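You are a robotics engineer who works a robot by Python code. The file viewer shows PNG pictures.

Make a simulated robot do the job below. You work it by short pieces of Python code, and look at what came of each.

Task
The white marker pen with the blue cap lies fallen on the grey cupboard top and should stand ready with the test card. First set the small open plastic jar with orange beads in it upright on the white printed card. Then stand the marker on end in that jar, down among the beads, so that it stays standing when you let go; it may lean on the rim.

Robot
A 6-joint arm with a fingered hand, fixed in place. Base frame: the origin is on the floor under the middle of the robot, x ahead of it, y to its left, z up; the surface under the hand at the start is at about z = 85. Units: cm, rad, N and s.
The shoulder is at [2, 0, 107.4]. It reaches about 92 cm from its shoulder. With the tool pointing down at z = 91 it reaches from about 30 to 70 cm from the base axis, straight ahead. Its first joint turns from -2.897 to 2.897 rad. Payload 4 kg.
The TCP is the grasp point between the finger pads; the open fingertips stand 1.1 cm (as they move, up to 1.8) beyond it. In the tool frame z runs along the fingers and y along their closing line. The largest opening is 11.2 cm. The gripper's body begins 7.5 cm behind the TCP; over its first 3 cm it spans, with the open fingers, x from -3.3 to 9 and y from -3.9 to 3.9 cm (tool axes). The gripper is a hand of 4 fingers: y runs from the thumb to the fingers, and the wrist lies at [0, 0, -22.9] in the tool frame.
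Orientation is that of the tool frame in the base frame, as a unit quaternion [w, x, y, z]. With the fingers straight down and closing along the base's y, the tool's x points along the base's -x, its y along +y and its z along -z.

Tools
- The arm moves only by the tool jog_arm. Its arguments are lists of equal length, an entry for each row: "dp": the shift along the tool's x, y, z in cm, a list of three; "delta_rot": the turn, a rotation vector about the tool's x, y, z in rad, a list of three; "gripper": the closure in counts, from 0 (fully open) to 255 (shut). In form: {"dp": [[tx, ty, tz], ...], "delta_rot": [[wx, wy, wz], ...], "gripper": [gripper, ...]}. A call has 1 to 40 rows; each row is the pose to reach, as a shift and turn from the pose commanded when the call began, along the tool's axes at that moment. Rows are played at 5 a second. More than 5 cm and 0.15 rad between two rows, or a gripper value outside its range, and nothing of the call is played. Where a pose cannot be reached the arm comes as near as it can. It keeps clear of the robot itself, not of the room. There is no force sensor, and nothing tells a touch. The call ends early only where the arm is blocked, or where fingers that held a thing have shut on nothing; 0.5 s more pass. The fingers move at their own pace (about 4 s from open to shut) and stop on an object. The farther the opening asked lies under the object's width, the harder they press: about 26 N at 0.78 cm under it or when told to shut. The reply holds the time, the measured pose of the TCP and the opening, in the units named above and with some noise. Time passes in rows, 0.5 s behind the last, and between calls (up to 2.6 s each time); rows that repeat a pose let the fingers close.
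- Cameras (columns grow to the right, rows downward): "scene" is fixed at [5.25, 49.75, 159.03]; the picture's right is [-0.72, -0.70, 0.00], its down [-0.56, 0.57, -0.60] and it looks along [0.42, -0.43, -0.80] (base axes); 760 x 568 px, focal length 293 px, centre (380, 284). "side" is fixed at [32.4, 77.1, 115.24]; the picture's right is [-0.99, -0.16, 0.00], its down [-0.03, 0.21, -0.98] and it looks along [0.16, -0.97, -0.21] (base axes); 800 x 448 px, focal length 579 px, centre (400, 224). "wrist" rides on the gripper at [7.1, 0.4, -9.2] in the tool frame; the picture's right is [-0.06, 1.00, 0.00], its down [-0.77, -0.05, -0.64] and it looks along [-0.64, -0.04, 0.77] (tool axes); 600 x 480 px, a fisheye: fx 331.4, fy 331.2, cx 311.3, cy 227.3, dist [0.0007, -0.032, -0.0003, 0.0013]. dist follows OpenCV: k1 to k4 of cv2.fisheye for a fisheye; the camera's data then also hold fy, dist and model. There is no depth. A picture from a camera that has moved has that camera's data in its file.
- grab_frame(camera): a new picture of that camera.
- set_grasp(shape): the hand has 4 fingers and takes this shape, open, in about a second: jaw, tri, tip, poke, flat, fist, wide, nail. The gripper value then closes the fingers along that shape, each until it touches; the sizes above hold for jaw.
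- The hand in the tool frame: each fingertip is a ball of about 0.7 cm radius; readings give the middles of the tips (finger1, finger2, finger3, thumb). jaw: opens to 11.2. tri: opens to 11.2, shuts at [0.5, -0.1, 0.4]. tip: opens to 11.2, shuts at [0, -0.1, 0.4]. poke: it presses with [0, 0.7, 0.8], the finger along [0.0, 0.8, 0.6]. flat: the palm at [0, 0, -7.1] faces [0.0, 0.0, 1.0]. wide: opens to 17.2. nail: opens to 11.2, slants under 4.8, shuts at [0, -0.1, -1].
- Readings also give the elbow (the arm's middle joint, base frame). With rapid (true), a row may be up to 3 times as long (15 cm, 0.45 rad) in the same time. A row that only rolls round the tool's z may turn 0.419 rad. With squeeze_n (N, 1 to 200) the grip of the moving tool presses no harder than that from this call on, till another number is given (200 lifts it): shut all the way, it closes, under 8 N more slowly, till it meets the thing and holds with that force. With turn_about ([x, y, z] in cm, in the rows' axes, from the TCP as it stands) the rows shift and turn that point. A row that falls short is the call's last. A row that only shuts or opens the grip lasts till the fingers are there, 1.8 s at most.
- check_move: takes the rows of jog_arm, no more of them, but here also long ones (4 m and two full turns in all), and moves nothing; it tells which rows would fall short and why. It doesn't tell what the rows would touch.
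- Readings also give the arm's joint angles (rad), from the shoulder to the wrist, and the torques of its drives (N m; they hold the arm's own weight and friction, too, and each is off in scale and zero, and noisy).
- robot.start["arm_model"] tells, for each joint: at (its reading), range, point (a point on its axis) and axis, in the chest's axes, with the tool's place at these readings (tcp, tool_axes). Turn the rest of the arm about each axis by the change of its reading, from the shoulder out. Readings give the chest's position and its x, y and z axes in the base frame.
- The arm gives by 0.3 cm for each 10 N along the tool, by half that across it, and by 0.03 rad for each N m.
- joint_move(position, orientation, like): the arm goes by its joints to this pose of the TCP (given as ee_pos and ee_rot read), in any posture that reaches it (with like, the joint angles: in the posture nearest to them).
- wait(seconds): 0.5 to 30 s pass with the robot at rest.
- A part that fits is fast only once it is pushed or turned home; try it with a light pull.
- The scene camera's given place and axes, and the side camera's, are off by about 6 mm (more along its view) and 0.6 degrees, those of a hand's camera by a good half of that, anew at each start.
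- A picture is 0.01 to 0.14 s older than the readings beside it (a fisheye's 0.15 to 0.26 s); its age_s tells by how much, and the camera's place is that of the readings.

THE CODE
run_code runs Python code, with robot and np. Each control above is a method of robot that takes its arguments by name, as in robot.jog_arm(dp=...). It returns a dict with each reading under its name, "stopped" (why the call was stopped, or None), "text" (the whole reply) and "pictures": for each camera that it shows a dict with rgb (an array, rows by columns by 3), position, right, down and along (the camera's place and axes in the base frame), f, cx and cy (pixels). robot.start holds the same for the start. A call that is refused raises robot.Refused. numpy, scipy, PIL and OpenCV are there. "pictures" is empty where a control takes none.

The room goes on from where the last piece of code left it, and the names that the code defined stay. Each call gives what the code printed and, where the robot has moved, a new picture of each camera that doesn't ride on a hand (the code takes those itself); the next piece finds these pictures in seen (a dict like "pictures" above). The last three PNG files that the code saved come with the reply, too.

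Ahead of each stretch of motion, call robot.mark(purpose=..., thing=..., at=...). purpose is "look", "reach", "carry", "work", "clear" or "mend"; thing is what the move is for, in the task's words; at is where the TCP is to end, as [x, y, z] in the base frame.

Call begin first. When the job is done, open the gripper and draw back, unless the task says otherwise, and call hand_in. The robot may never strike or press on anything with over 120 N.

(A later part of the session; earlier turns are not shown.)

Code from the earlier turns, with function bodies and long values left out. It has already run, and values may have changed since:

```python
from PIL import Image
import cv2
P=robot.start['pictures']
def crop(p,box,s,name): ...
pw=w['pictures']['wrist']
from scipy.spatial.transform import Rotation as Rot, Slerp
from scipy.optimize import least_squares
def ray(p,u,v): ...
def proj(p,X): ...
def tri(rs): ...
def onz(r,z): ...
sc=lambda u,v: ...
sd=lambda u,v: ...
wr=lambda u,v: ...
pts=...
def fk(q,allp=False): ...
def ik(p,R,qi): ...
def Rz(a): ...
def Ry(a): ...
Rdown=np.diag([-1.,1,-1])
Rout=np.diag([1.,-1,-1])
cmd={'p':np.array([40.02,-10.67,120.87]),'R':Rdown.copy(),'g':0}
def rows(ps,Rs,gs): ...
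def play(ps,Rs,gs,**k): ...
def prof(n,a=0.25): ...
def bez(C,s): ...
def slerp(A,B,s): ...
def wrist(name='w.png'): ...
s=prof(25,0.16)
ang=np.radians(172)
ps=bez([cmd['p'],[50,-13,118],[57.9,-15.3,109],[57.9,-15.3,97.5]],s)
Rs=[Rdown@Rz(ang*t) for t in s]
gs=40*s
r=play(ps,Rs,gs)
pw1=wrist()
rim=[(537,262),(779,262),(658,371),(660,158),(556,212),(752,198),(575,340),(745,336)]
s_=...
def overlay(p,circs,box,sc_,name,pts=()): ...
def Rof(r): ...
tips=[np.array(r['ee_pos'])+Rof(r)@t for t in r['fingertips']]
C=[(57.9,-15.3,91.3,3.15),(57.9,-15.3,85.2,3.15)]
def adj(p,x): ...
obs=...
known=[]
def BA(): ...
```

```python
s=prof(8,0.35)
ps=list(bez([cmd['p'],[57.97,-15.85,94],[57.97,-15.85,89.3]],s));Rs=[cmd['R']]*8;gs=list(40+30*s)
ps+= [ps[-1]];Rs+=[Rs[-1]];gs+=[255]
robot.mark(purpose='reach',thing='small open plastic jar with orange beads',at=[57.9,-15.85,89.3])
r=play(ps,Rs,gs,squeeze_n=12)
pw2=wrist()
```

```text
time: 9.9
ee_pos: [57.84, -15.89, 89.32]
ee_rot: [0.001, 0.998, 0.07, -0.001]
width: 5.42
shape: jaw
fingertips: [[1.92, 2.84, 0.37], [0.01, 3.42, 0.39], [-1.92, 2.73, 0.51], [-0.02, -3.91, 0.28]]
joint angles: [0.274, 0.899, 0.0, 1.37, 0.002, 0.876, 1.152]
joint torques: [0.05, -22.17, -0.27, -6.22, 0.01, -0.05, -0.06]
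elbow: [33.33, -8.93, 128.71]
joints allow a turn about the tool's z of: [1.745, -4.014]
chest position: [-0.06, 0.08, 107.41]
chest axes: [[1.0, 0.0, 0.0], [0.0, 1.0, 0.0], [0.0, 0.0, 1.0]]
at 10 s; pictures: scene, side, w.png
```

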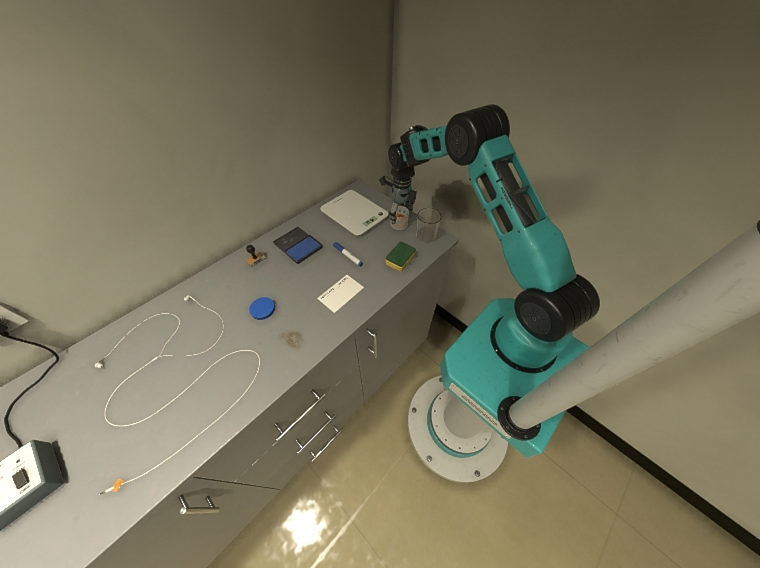

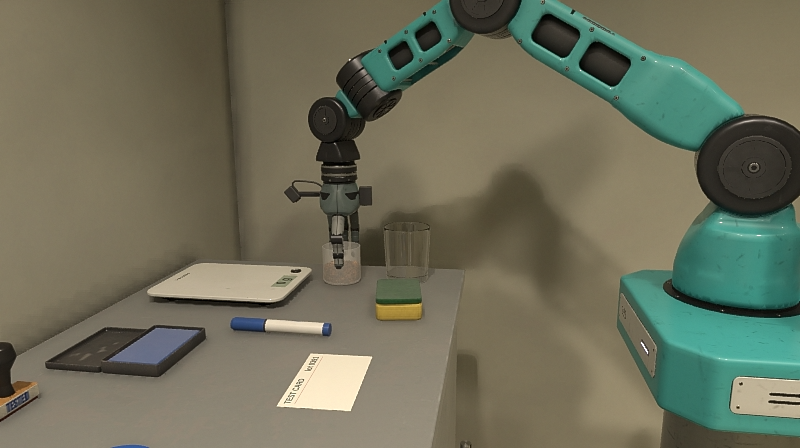

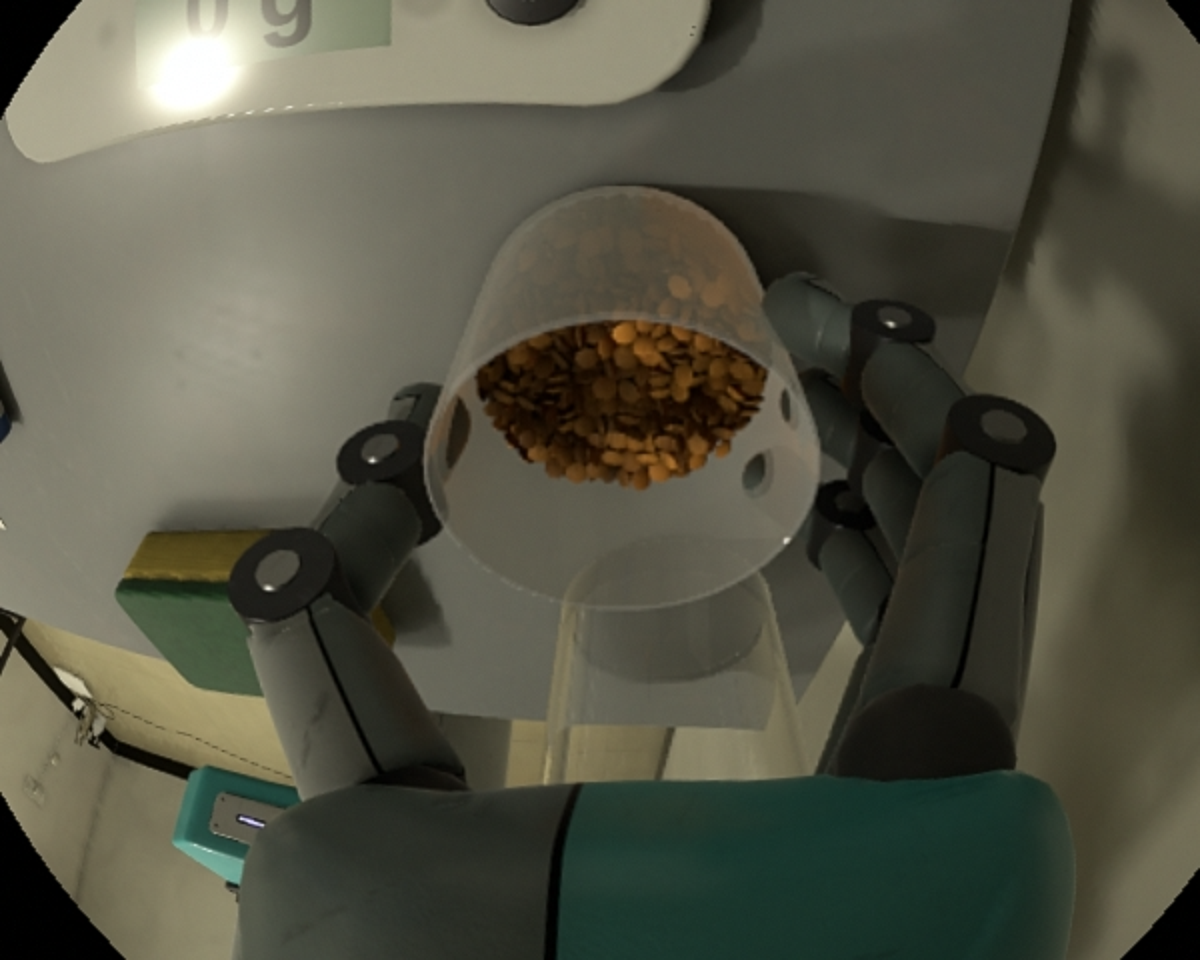

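```python
def path(C,n,a=0.3):
    u=np.linspace(0,1,400);X=bez(C,u);L=np.r_[0,np.cumsum(np.linalg.norm(np.diff(X,axis=0),axis=1))]
    t=(np.arange(n)+1)/n; s=10*t**3-15*t**4+6*t**5 if a is None else prof(n,a)
    return bez(C,np.interp(s*L[-1],L,u)),s
p0=cmd['p'];p1=np.array([50.25,19.95,89.27])
up=np.array([0,0,1.])
ps,s=path([p0,p0+6*up,p0+9*up,p1+9*up,p1+6*up,p1],24,0.45)
print(ps)
robot.mark(purpose='carry',thing='small open plastic jar with orange beads',at=p1.tolist())
r=play(ps,slerp(cmd['R'],Rout,s),[255]*len(s))
pw3=wrist()
```

```text
[[ 57.97 -15.85  89.46]
 [ 57.97 -15.85  89.92]
 [ 57.96 -15.81  90.7 ]
 [ 57.92 -15.62  91.76]
 [ 57.79 -15.    93.  ]
 [ 57.52 -13.75  94.12]
 [ 57.13 -11.98  94.99]
 [ 56.66  -9.79  95.65]
 [ 56.12  -7.26  96.14]
 [ 55.5   -4.4   96.5 ]
 [ 54.82  -1.22  96.72]
 [ 54.11   2.05  96.78]
 [ 53.4    5.33  96.71]
 [ 52.72   8.51  96.49]
 [ 52.1   11.37  96.13]
 [ 51.55  13.9   95.63]
 [ 51.08  16.08  94.96]
 [ 50.7   17.85  94.09]
 [ 50.43  19.1   92.97]
 [ 50.3   19.72  91.73]
 [ 50.26  19.91  90.67]
 [ 50.25  19.95  89.89]
 [ 50.25  19.95  89.43]
 [ 50.25  19.95  89.27]]
time: 15.0
ee_pos: [50.25, 19.96, 89.34]
ee_rot: [0.001, 1.0, -0.001, -0.001]
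width: 5.42
shape: jaw
fingertips: [[1.92, 2.84, 0.37], [0.01, 3.42, 0.39], [-1.88, 2.81, 0.45], [-0.02, -3.91, 0.28]]
joint angles: [-0.393, 0.771, 0.0, 1.662, 0.002, 0.71, 1.963]
joint torques: [0.19, -20.13, -0.21, -4.99, 0.09, -0.11, -0.09]
elbow: [29.38, 11.44, 132.66]
joints allow a turn about the tool's z of: [1.047, -4.887]
chest position: [-0.06, 0.08, 107.41]
chest axes: [[1.0, 0.0, 0.0], [0.0, 1.0, 0.0], [0.0, 0.0, 1.0]]
at 15 s; pictures: scene, side, w.png
```

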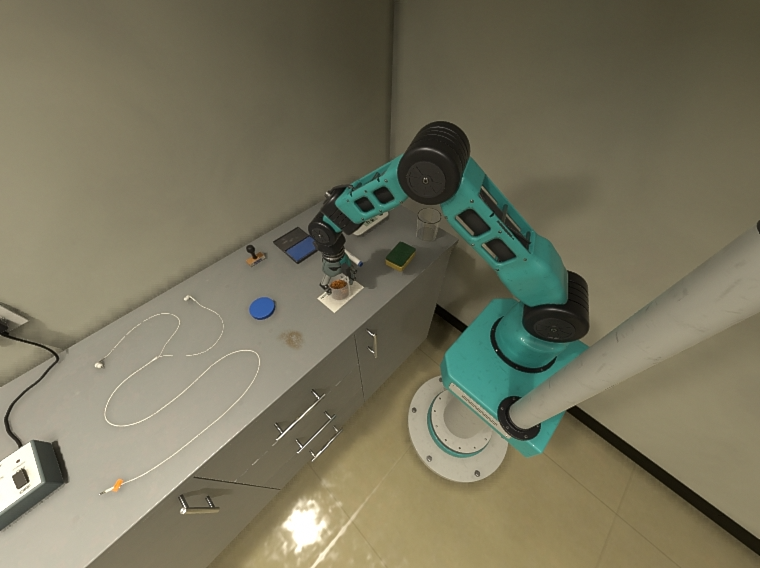

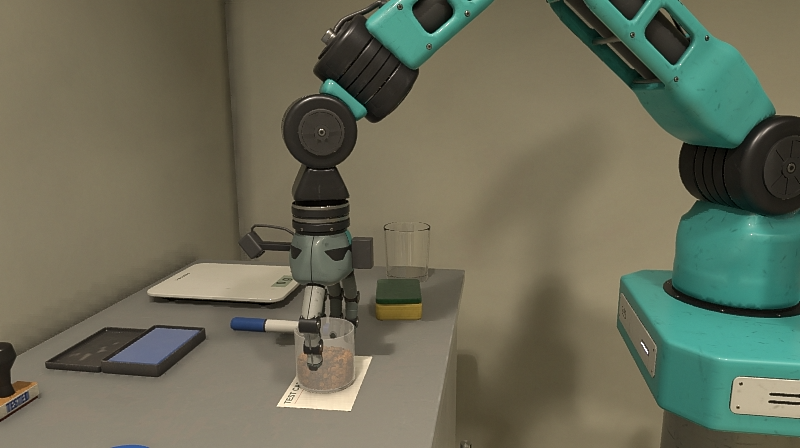

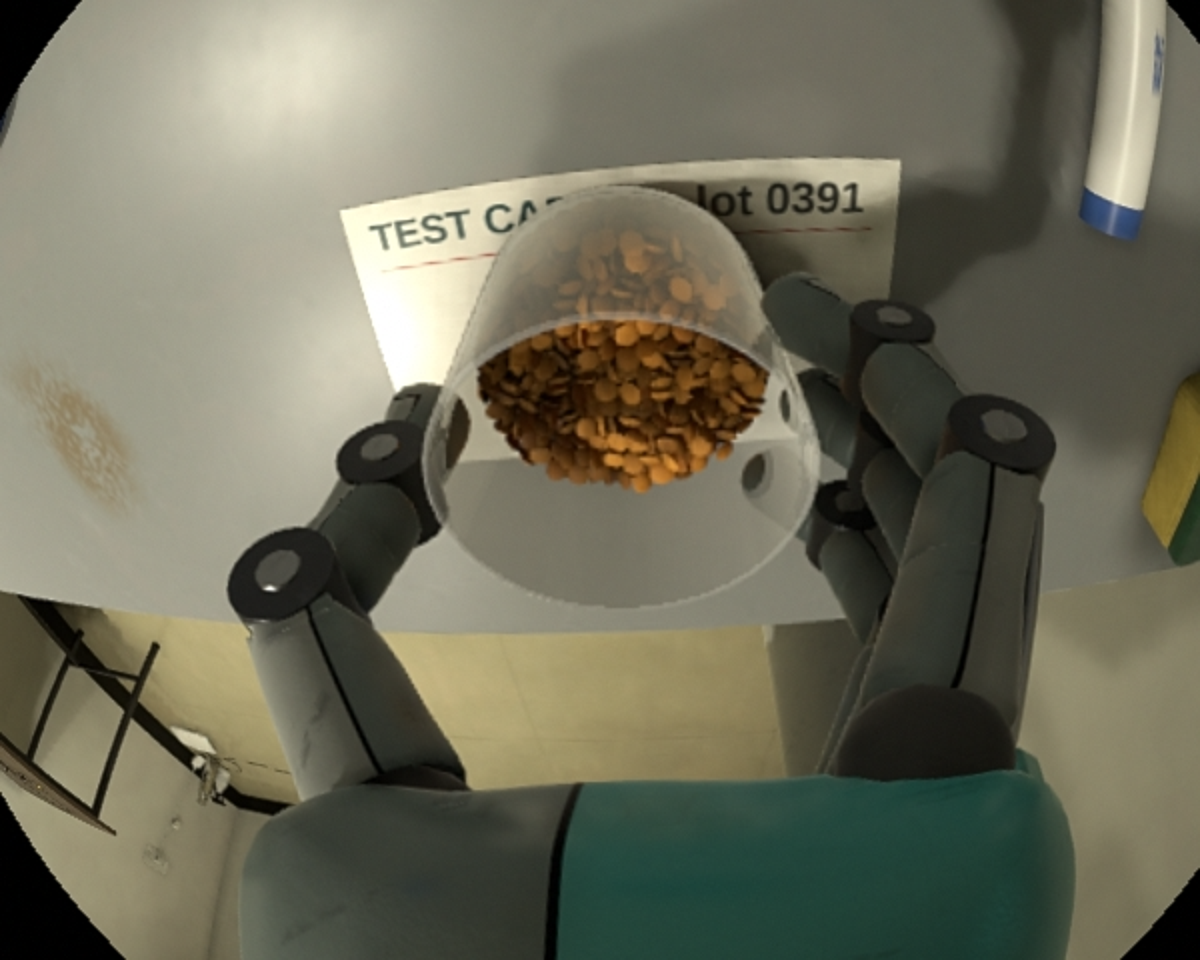

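```python
obs+=[(2,pw3,'A',(450.5,80),0.8),(2,pw3,'D',(170,105),0.8),(2,pw3,'back',(1107/2,226/2),2)]
CE=BA()
robot.mark(purpose='clear',thing='small open plastic jar with orange beads',at=[50.25,19.95,94])
p0=cmd['p'].copy()
r=play([p0],[Rout],[68])
p1=np.array([63.9,8.3,90.3])
ps,s=path([p0,p0+7*up,p0+9*up,p1+7*up,p1+4*up,p1],16,0.35)
gs=np.interp(s,[0,0.3,0.9,1],[68,68,150,150])
print(np.c_[ps,gs])
if r['width']>7.5:
    robot.mark(purpose='reach',thing='white marker pen with the blue cap',at=[63.9,8.3,86.3])
    r=play(ps,[Rout]*len(s),gs)
pw4=wrist()
```

```text
9.629983473693034 121
[[ 0.16 -0.08  0.38  0.02  0.38  0.17]
 [-0.14  0.06  0.39 -0.02  0.    0.19]
 [-0.31  0.26 -0.27  0.38  0.09 -0.45]]
A [53.86 14.02 85.16] [0.07 0.06 0.1 ]
B [46.28 13.76 85.15] [0.09 0.11 0.1 ]
C [45.81 26.23 85.16] [0.1  0.13 0.11]
D [53.39 26.56 85.17] [0.08 0.09 0.1 ]
back [53.07  8.29 85.96] [0.1  0.14 0.15]
btn [ 65.23 -13.34  86.97] [0.12 0.14 0.14]
cap [66.7   8.37 85.99] [0.16 0.21 0.18]
corner [ 37.35 -24.44  85.14] [0.11 0.13 0.11]
glass top [ 46.84 -17.7   94.18] [0.09 0.11 0.12]
jar top [ 57.87 -15.84  91.04] [0.07 0.07 0.1 ]
time: 16.8
ee_pos: [50.27, 19.81, 89.24]
ee_rot: [0.001, 1.0, -0.001, -0.001]
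width: 8.18
shape: jaw
fingertips: [[1.87, 4.7, 0.37], [-0.01, 4.75, 0.42], [-1.89, 4.78, 0.46], [0.05, -4.98, 0.27]]
joint angles: [-0.393, 0.773, 0.0, 1.662, 0.002, 0.709, 1.963]
joint torques: [-0.03, -20.19, -0.2, -5.27, -0.01, -0.05, -0.05]
elbow: [29.52, 11.4, 132.71]
joints allow a turn about the tool's z of: [1.047, -4.887]
chest position: [-0.06, 0.08, 107.41]
chest axes: [[1.0, 0.0, 0.0], [0.0, 1.0, 0.0], [0.0, 0.0, 1.0]]
[[ 50.25  19.95  89.49  68.  ]
 [ 50.25  19.95  90.17  68.  ]
 [ 50.28  19.92  91.29  68.  ]
 [ 50.46  19.77  92.83  68.  ]
 [ 51.16  19.18  94.6   68.  ]
 [ 52.73  17.84  95.91  69.12]
 [ 54.59  16.25  96.44  82.23]
 [ 56.49  14.62  96.54  95.33]
 [ 58.39  13.    96.32 108.44]
 [ 60.26  11.41  95.81 121.54]
 [ 62.     9.92  94.9  134.41]
 [ 63.21   8.89  93.68 144.95]
 [ 63.76   8.42  92.3  150.  ]
 [ 63.89   8.31  91.2  150.  ]
 [ 63.9    8.3   90.52 150.  ]
 [ 63.9    8.3   90.3  150.  ]]
time: 20.2
ee_pos: [63.91, 8.34, 90.26]
ee_rot: [0.001, 1.0, -0.001, -0.001]
width: 4.45
shape: jaw
fingertips: [[1.85, 2.85, 0.43], [-0.02, 2.95, 0.44], [-1.87, 2.99, 0.48], [0.02, -2.97, 0.37]]
joint angles: [-0.134, 0.997, 0.0, 1.11, 0.003, 1.037, 1.703]
joint torques: [0.12, -23.67, -0.18, -6.4, 0.01, -0.14, -0.09]
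elbow: [36.25, 4.71, 125.21]
joints allow a turn about the tool's z of: [1.222, -4.712]
chest position: [-0.06, 0.08, 107.41]
chest axes: [[1.0, 0.0, 0.0], [0.0, 1.0, 0.0], [0.0, 0.0, 1.0]]
at 20 s; pictures: scene, side, w.png
```

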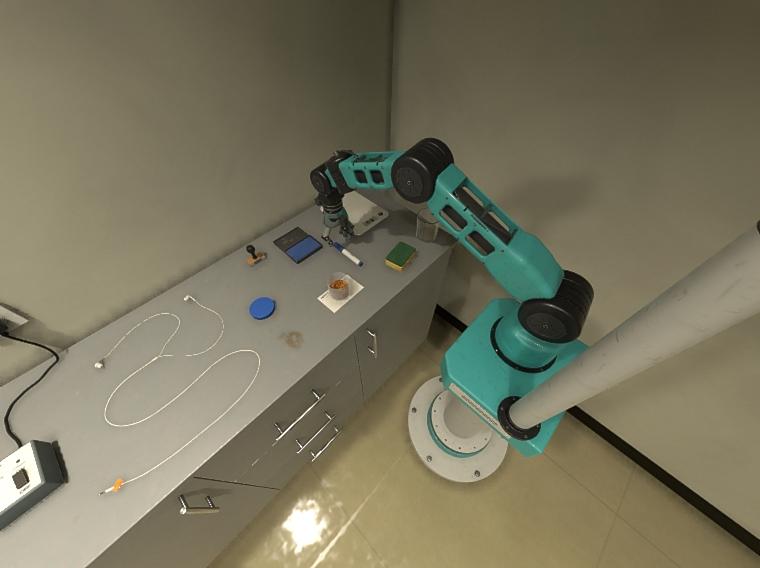

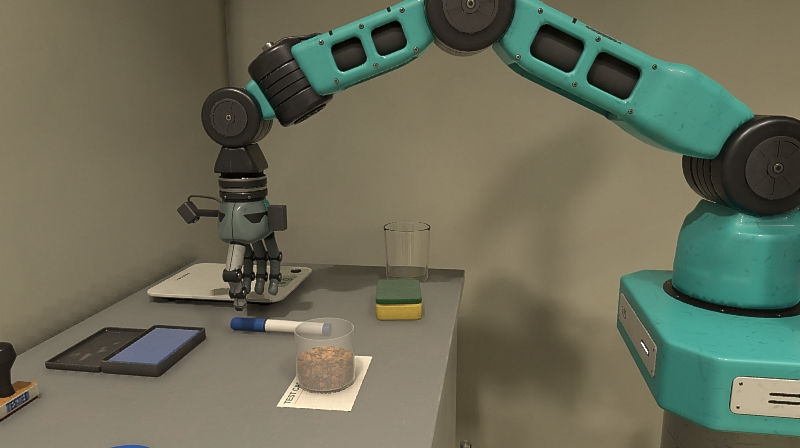

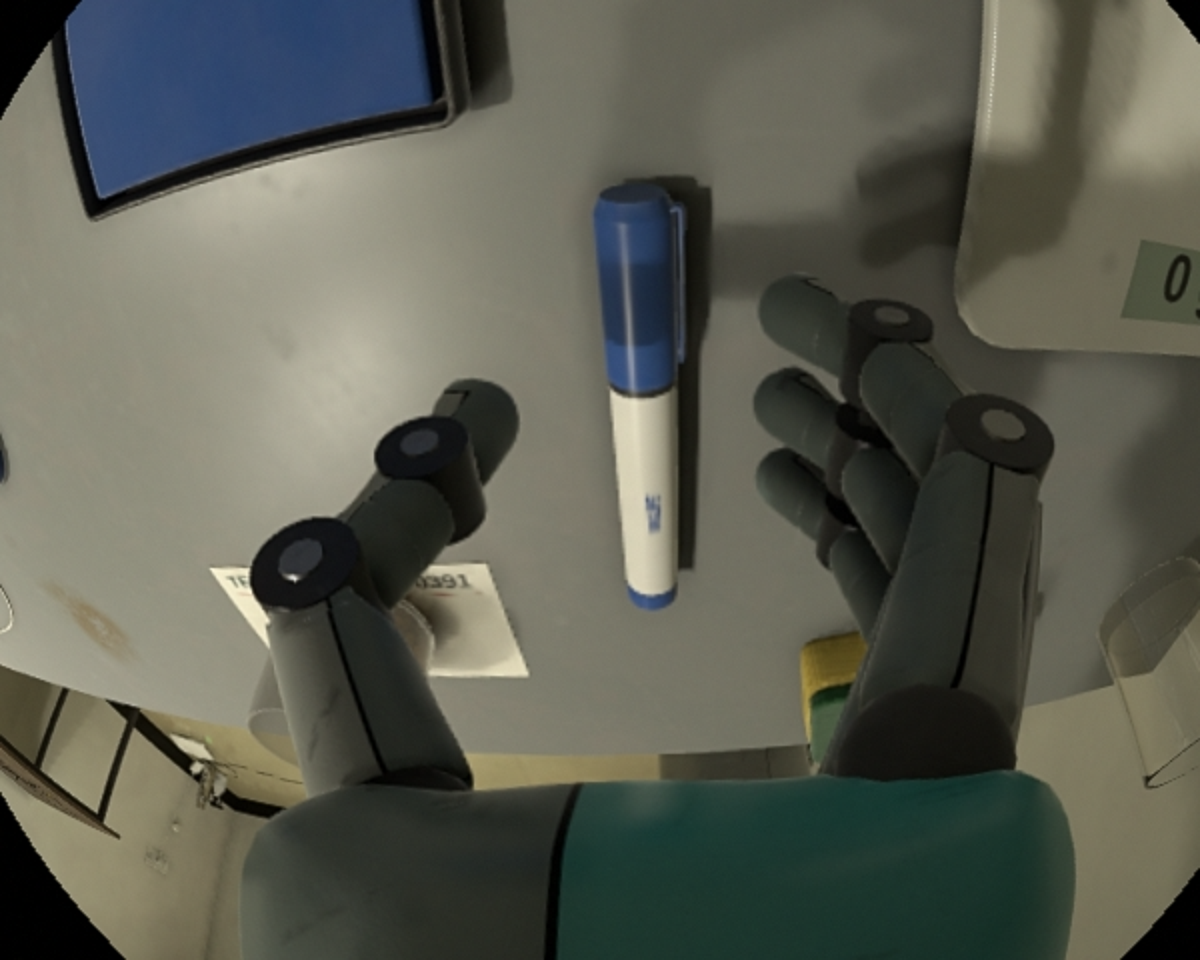

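```python
obs+=[(2,pw4,'A',(486/2,564/2),0.8),(2,pw4,'D',(210/2,568/2),0.8),(2,pw4,'B',(529/2,676/2),0.8),(2,pw4,'cap',(632/2,194/2),1.5)]
CE=BA()
a4=adj(pw4,CE[2])
for n,uv,z in (('capL',(596,230),86.1),('capR',(673,230),86.1),('clip',(686,230),86.1),('capL2',(608,375),86.1),('capR2',(677,375),86.1),('bL',(612,410),86.05),('bR',(676,410),86.05),('bL2',(626,580),86.0),('bR2',(677,580),86.0),('joint top',(641,395),87.0),('back top',(652,609),86.85),('cap end',(632,194),86.1)):
    print(n,onz(ray(a4,uv[0]/2,uv[1]/2),z))
crop(pw4,(270,80,380,220),8,'a.png')
tips=[np.array(r['ee_pos'])+Rof(r)@t for t in r['fingertips']]
overlay(adj(seen['side'],CE[1]),[(50.25,20.2,91.04,3.1),(50.25,20.2,85.16,3.1)],(210,260,390,420),6,'b.png',tips)
```

```text
13.010577215776127 129
[[ 0.15 -0.07  0.31  0.02  0.37  0.21]
 [-0.18  0.14  0.31  0.02  0.02  0.28]
 [-0.3   0.2  -0.37  0.24  0.03 -0.42]]
A [53.92 14.   85.12] [0.06 0.06 0.09]
B [46.33 13.75 85.1 ] [0.08 0.08 0.1 ]
C [45.86 26.25 85.11] [0.1  0.13 0.11]
D [53.44 26.58 85.12] [0.08 0.08 0.1 ]
back [53.12  8.3  85.99] [0.1  0.14 0.15]
btn [ 65.29 -13.4   86.97] [0.12 0.14 0.14]
cap [66.72  8.24 86.05] [0.1  0.09 0.19]
corner [ 37.36 -24.49  85.09] [0.11 0.13 0.11]
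glass top [ 46.85 -17.75  94.15] [0.09 0.11 0.12]
jar top [ 57.9  -15.84  91.04] [0.07 0.06 0.1 ]
capL [65.93  9.06 86.1 ]
capR [65.83  7.36 86.1 ]
clip [65.82  7.08 86.1 ]
capL2 [62.07  9.07 86.1 ]
capR2 [61.97  7.34 86.1 ]
bL [60.94  9.05 86.05]
bR [60.85  7.38 86.05]
bL2 [53.95  9.08 86.  ]
bR2 [53.84  7.39 86.  ]
joint top [62.03  8.26 87.  ]
back top [53.41  8.26 86.85]
cap end [66.72  8.22 86.1 ]
at 20 s; pictures: a.png, b.png
```

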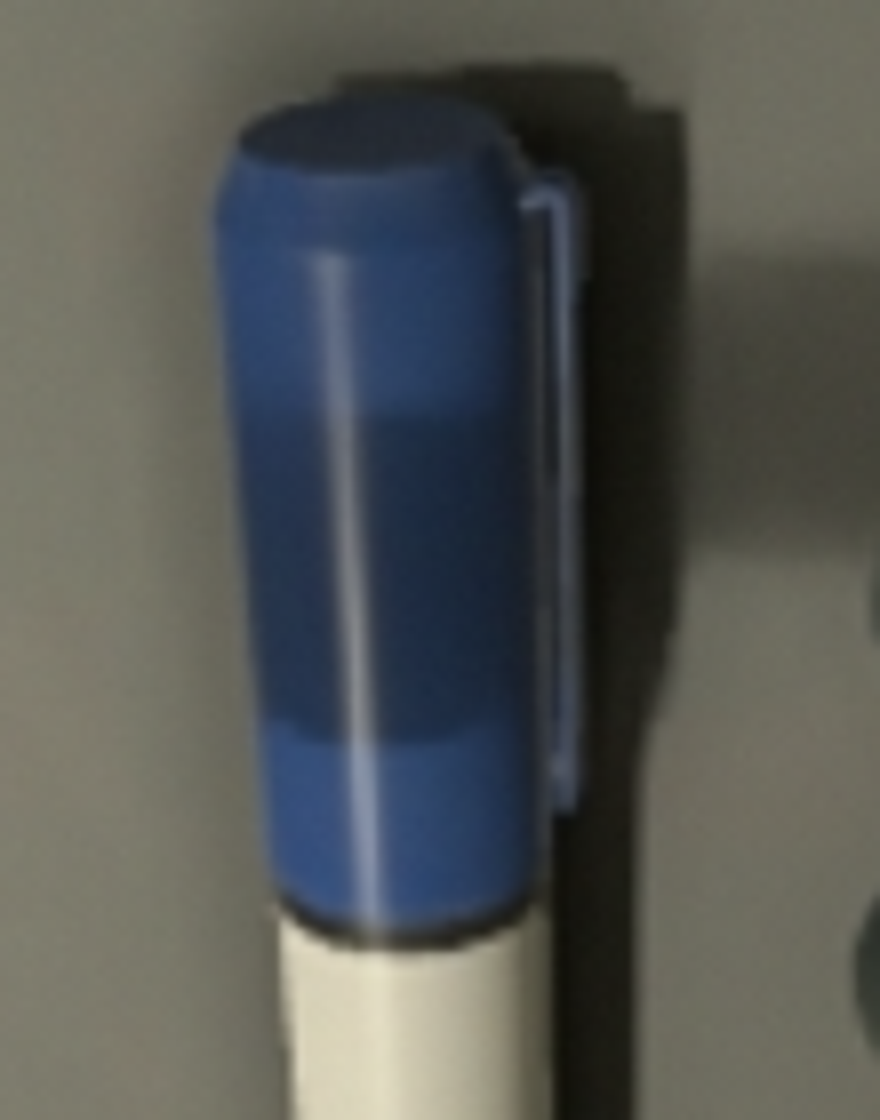

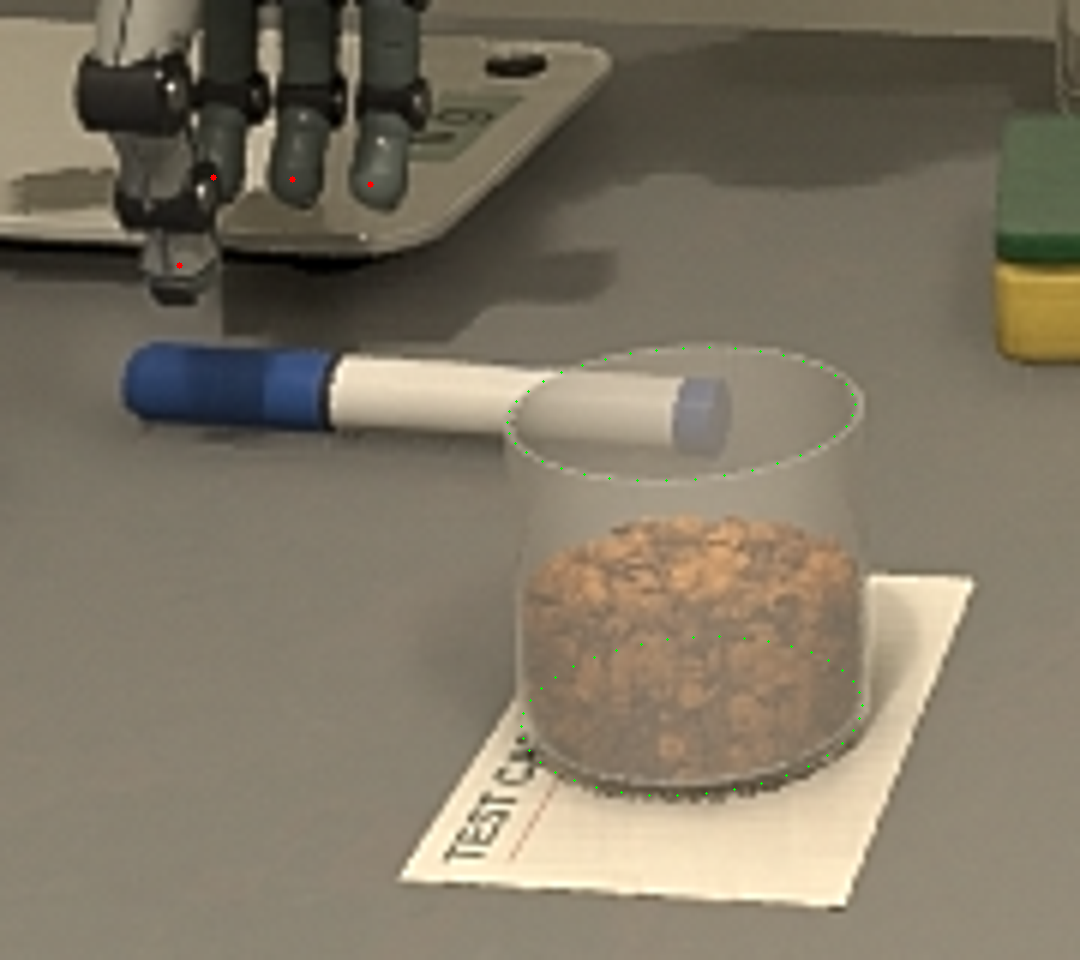

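```python
p1=np.array([63.4,8.2,86.33])
s=prof(6,0.4)
ps=list(bez([cmd['p'],p1+2*up,p1],s));gs=list(150+25*s)
ps+=[p1];gs+=[255]
robot.mark(purpose='reach',thing='white marker pen with the blue cap',at=p1.tolist())
r=play(ps,[Rout]*7,gs,squeeze_n=20)
r5=r
pw5=wrist()
crop(robot.grab_frame(camera='side')['pictures']['side'],(200,260,380,380),6,'b.png')
```

```text
time: 23.8
ee_pos: [63.39, 8.22, 86.3]
ee_rot: [0.001, 1.0, -0.001, -0.001]
width: 1.64
shape: jaw
fingertips: [[1.95, 1.22, 0.33], [-0.03, 1.23, 0.46], [-1.9, 1.11, 0.28], [0.04, -1.48, 0.23]]
joint angles: [-0.134, 1.04, 0.0, 1.157, 0.002, 0.948, 1.705]
joint torques: [-0.09, -22.9, -0.26, -6.54, -0.09, -0.06, -0.02]
elbow: [37.23, 4.57, 123.82]
joints allow a turn about the tool's z of: [1.222, -4.712]
chest position: [-0.06, 0.08, 107.41]
chest axes: [[1.0, 0.0, 0.0], [0.0, 1.0, 0.0], [0.0, 0.0, 1.0]]
at 24 s; pictures: scene, side, w.png, b.png
```

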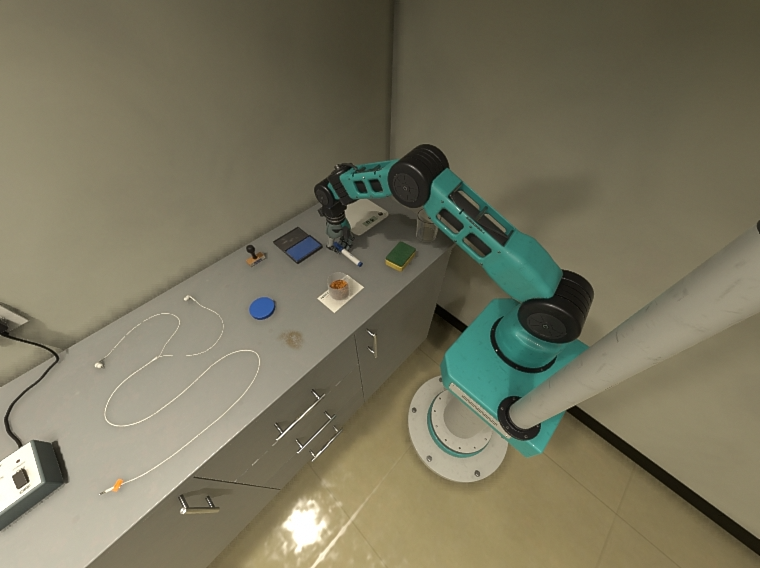

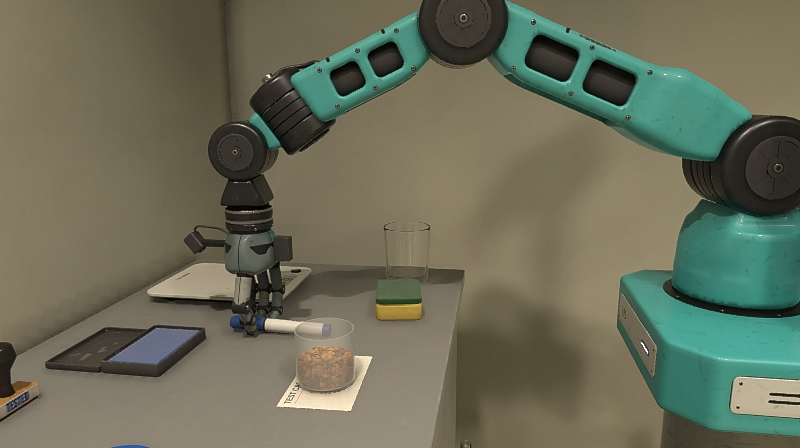

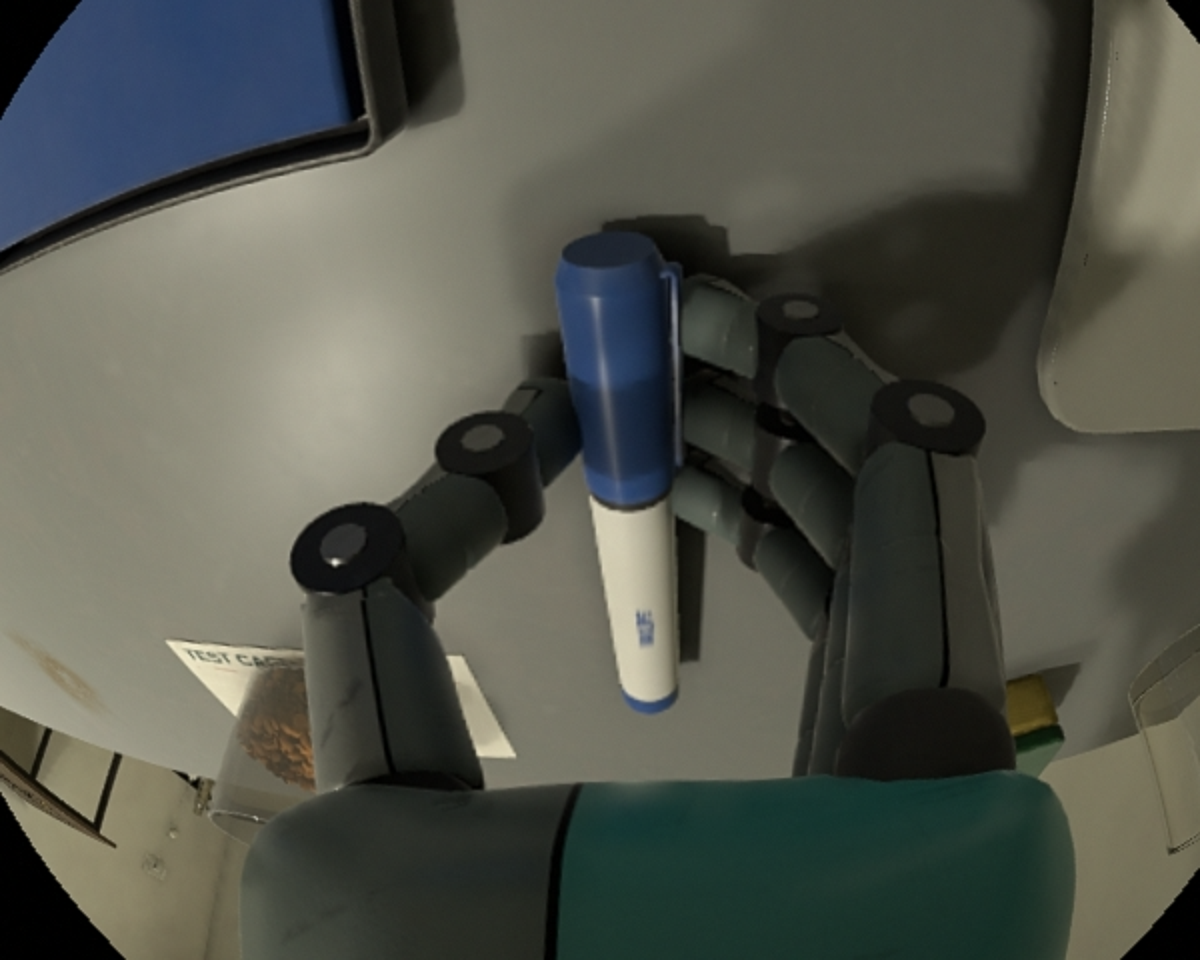

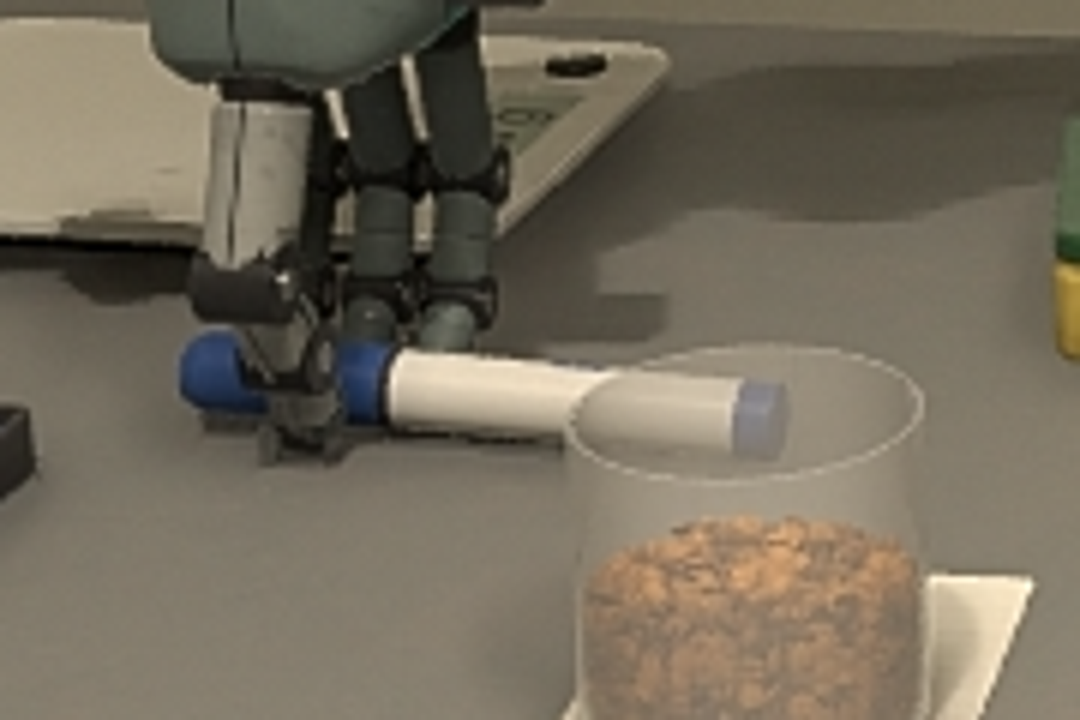

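```python
foot=np.array([-10.2,-0.05,0.33]); J=np.array([50.2,20.15])
f0=cmd['p']+Rout@foot; f1=np.r_[J,92.6]
N=24
fs,s=path([f0,f0+8*up,f0+11*up,f1+5*up,f1+3*up,f1],N,0.3)
sm=lambda t:(lambda u:u*u*(3-2*u))(np.clip(t,0,1))
t=(np.arange(N)+1)/N
pit=np.radians(89)*sm((t-0.1)/0.85)
Rs=[];ps=[];q=np.array(r['joint angles'])
for f_,a,tt in zip(fs,pit,t):
    yaw=np.arctan2(f_[1],f_[0]-2)*sm((tt-0.1)/0.35)
    R=Rz(yaw)@Ry(-a)@Rout;Rs.append(R);ps.append(f_-R@foot)
    q,e=ik(ps[-1],R,q);print(f_,ps[-1],q,round(e,2))
print(robot.check_move(**rows(ps,Rs,[255]*N))['text'])
ex=[ps[-1]-k*up for k in range(1,9)]
ex+=[ex[-2]-k*Rs[-1][:,2]+k*0.3*up for k in (1,2,3,4,5,6)]
print(robot.check_move(**rows(ps+ex,Rs+[Rs[-1]]*len(ex),[255]*(N+len(ex))))['text'])
for p in ex:
    q,e=ik(p,Rs[-1],q);print(p,q,round(e,2))
```

```text
[53.2   8.25 86.09] [63.4   8.2  86.42] [-0.13  1.04  0.    1.16 -0.    0.94  1.7 ] 0.0
[53.2   8.25 86.36] [63.4   8.2  86.69] [-0.13  1.03  0.    1.16 -0.    0.95  1.7 ] 0.0
[53.2   8.25 86.8 ] [63.4   8.22 87.17] [-0.13  1.02  0.    1.16  0.    0.95  1.7 ] 0.0
[53.2   8.26 87.43] [63.39  8.36 88.03] [-0.14  1.    0.    1.19  0.01  0.92  1.69] 0.0
[53.19  8.27 88.23] [63.34  8.59 89.26] [-0.14  0.95  0.    1.25  0.01  0.87  1.67] 0.0
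[53.18  8.32 89.21] [63.24  8.91 90.84] [-0.15  0.9   0.    1.32  0.02  0.8   1.65] 0.0
[53.15  8.45 90.36] [63.04  9.33 92.72] [-0.16  0.83  0.    1.41  0.02  0.7   1.62] 0.0
[53.08  8.74 91.61] [62.7   9.9  94.81] [-0.17  0.76  0.    1.5   0.01  0.59  1.6 ] 0.0
[52.96  9.22 92.79] [62.19 10.64 96.9 ] [-0.18  0.68  0.    1.6   0.01  0.47  1.59] 0.0
[52.77  9.94 93.83] [61.49 11.55 98.89] [-0.19  0.61  0.    1.71  0.    0.33  1.57] 0.0
[52.54 10.87 94.68] [ 60.63  12.56 100.67] [-0.21  0.55  0.    1.82 -0.    0.18  1.57] 0.0
[52.27 11.95 95.31] [ 59.61  13.64 102.2 ] [-0.23  0.49  0.    1.93 -0.    0.01  1.57] 0.0
[51.97 13.11 95.76] [ 58.47  14.76 103.46] [-0.26  0.45  0.    2.04 -0.   -0.17  1.57] 0.0
[51.67 14.32 96.04] [ 57.24  15.88 104.45] [-0.28  0.43  0.    2.14 -0.   -0.36  1.57] 0.0
[51.36 15.56 96.16] [ 55.98  16.97 105.16] [-0.3   0.42  0.    2.23 -0.   -0.55  1.57] 0.0
[51.04 16.81 96.13] [ 54.71  18.01 105.57] [-0.33  0.43  0.    2.31 -0.   -0.75  1.57] 0.0
[50.74 18.03 95.89] [ 53.49  18.99 105.67] [-0.35  0.46  0.    2.38 -0.   -0.94  1.57] 0.0
[50.48 19.05 95.42] [ 52.41  19.75 105.42] [-0.37  0.51  0.    2.43 -0.01 -1.13  1.56] 0.0
[50.31 19.73 94.75] [ 51.52  20.17 104.87] [-0.35  0.57  0.    2.47 -0.13 -1.31  1.44] 0.0
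[50.23 20.04 94.02] [ 50.86  20.25 104.2 ] [-0.39  0.63  0.    2.49  0.01 -1.46  1.58] 0.0
[50.2  20.13 93.4 ] [ 50.41  20.16 103.61] [-0.4   0.69  0.    2.51  0.01 -1.57  1.58] 0.0
[50.2  20.15 92.96] [ 50.15  20.07 103.16] [-0.4   0.72  0.    2.52  0.   -1.64  1.58] 0.0
[50.2  20.15 92.69] [ 50.08  20.05 102.89] [-0.4   0.74  0.    2.52  0.   -1.66  1.57] 0.0
[50.2  20.15 92.6 ] [ 50.08  20.05 102.8 ] [-0.4   0.74  0.    2.52  0.   -1.67  1.57] 0.0
every row is in reach
fingertips at the last pose, as now bent (base frame): [[50.9, 19.1, 104.7], [50.9, 19.1, 102.8], [50.7, 19.1, 100.9], [49.7, 21.5, 102.8]]
would fall short: row 36, 37, 38 (row 36: joint 3 at its end (1 is at the shoulder); short by 1.1 cm and 0.0 rad; no clear posture reaches the last pose from here)
fingertips at the last pose, as now bent (base frame): [[45.4, 16.8, 99.6], [45.4, 16.8, 97.7], [45.2, 16.8, 95.8], [44.1, 19.2, 97.7]]
[ 50.08  20.05 101.8 ] [-0.4   0.77  0.    2.51  0.   -1.7   1.57] 0.0
[ 50.08  20.05 100.8 ] [-0.4   0.81  0.    2.5   0.   -1.72  1.57] 0.0
[50.08 20.05 99.8 ] [-0.4   0.84  0.    2.5   0.   -1.75  1.57] 0.0
[50.08 20.05 98.8 ] [-0.4   0.87  0.    2.49  0.   -1.77  1.57] 0.0
[50.08 20.05 97.8 ] [-0.4   0.91  0.    2.48  0.   -1.8   1.57] 0.0
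[50.08 20.05 96.8 ] [-0.4   0.94  0.    2.47  0.   -1.82  1.57] 0.0
[50.08 20.05 95.8 ] [-0.4   0.97  0.    2.46  0.   -1.84  1.57] 0.0
[50.08 20.05 94.8 ] [-0.4   1.01  0.    2.44  0.   -1.86  1.57] 0.0
[49.16 19.66 96.12] [-0.4   0.97  0.    2.49  0.   -1.87  1.57] 0.0
[48.23 19.27 96.44] [-0.4   0.97  0.    2.53  0.   -1.9   1.57] 0.0
[47.31 18.89 96.76] [-0.39  0.96  0.    2.56  0.   -1.94  1.57] 0.0
[46.39 18.5  97.07] [-0.39  0.97  0.    2.57  0.   -1.96  1.57] 0.88
[45.47 18.12 97.39] [-0.39  0.98  0.    2.57  0.   -1.98  1.57] 1.89
[44.54 17.73 97.71] [-0.39  0.99  0.    2.57  0.   -2.    1.57] 2.89
at 24 s; pictures: scene, side
```

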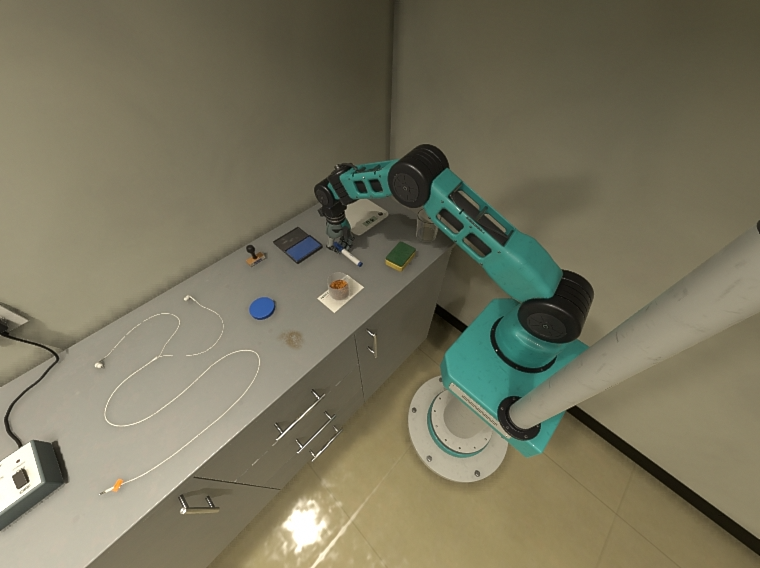

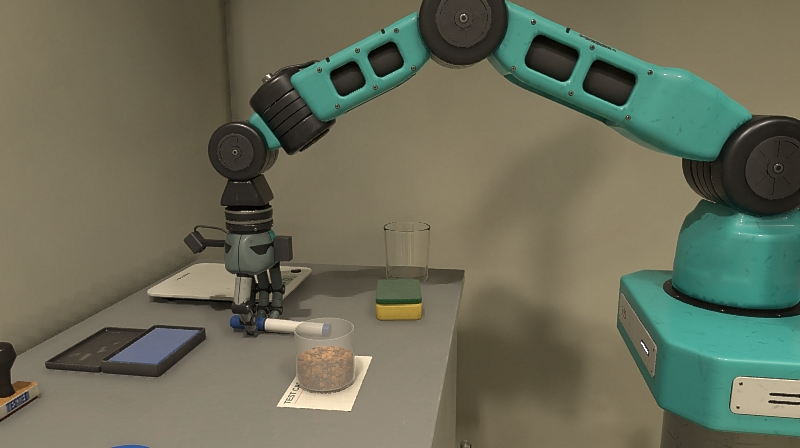

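```python
robot.mark(purpose='carry',thing='white marker pen with the blue cap',at=[50.1,20.05,95.8])
r=play(ps,Rs,[255]*N); r6=r
pw6=wrist()
s6=robot.grab_frame(camera='side')['pictures']['side']
ft=np.array(r['ee_pos'])+Rof(r)@foot
overlay(adj(s6,CE[1]),[(50.2,20.15,91.04,3.1)],(240,160,440,420),4,'b.png',[ft,np.array(r['ee_pos'])])
```

```text
time: 29.0
ee_pos: [50.08, 20.14, 102.78]
ee_rot: [-0.138, 0.699, 0.139, 0.688]
width: 1.64
shape: jaw
fingertips: [[1.84, 1.03, 0.34], [-0.03, 1.23, 0.46], [-1.91, 1.15, 0.3], [0.02, -1.6, 0.19]]
joint angles: [-0.396, 0.74, 0.0, 2.515, 0.005, -1.667, 1.578]
joint torques: [-0.13, -15.94, -0.18, -1.53, 0.08, -0.97, -0.04]
elbow: [28.58, 11.17, 133.52]
joints allow a turn about the tool's z of: [1.396, -4.538]
chest position: [-0.06, 0.08, 107.41]
chest axes: [[1.0, 0.0, 0.0], [0.0, 1.0, 0.0], [0.0, 0.0, 1.0]]
at 29 s; pictures: scene, side, w.png, b.png
```

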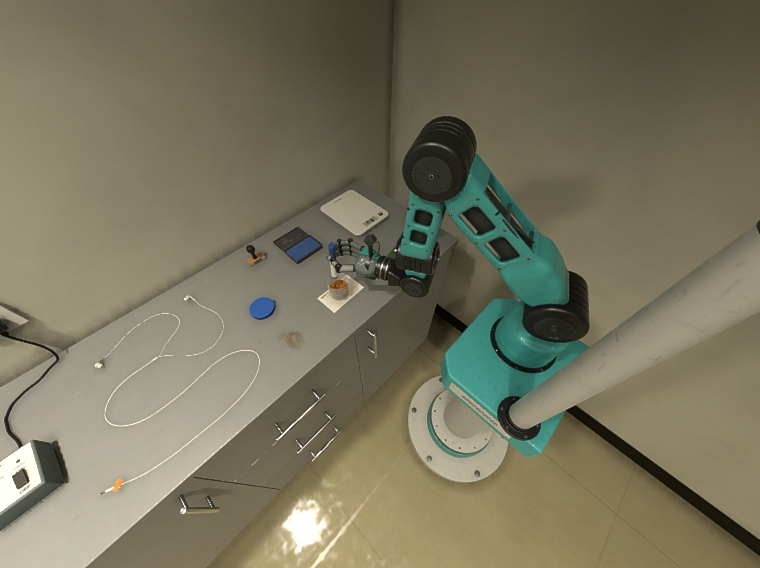

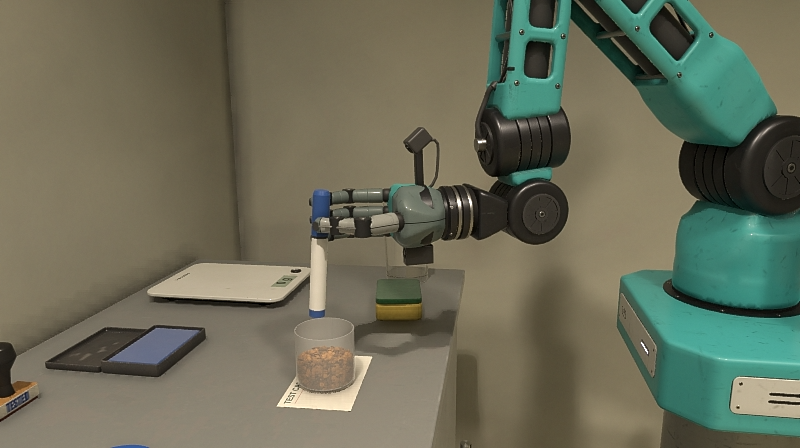

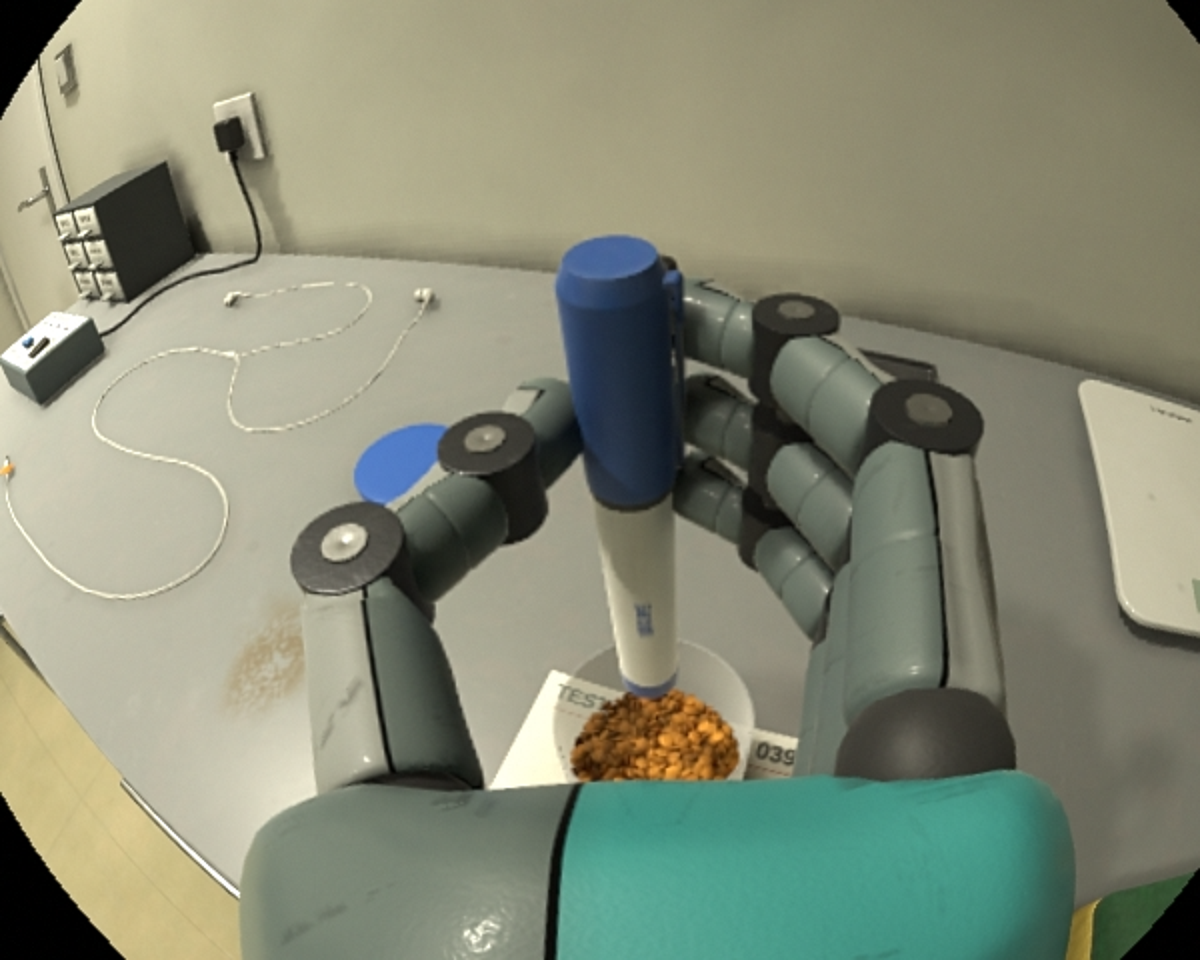

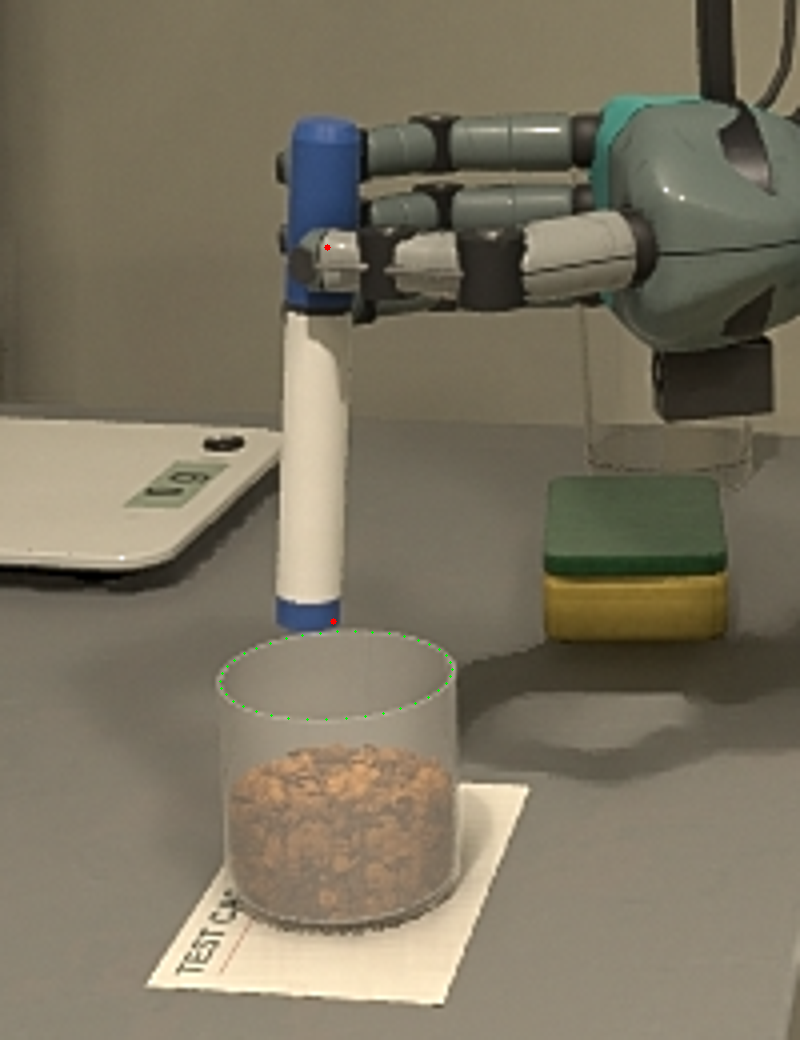

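```python
a6=adj(pw6,CE[2]);b6=adj(s6,CE[1])
top,e1=tri([ray(b6,240+326/4,160+121/4),ray(a6,304,129)])
bot,e2=tri([ray(b6,240+308/4,160+621/4),ray(a6,325,672/2)])
print(top,e1,bot,e2,np.linalg.norm(top-bot))
Rm=Rof(r6);pm=np.array(r6['ee_pos'])
tt=Rm.T@(top-pm);bt=Rm.T@(bot-pm);print(tt,bt,np.degrees(np.arctan2((bt-tt)[2],-(bt-tt)[0])),np.degrees(np.arctan2((bt-tt)[1],-(bt-tt)[0])))
overlay(a6,[(50.2,20.15,91.04,3.1)],(240,280,420,400),6,'a.png',[bot])
crop(s6,(285,310,365,400),10,'b.png')
```

```text
[ 49.88  20.47 106.12] [0.03 0.03] [50.81 20.6  92.67] [0. 0.] 13.48890652705176
[ 3.34 -0.38 -0.11] [-10.1   -0.13   1.01] 4.766638785282015 1.1005223433977338
at 29 s; pictures: a.png, b.png
```

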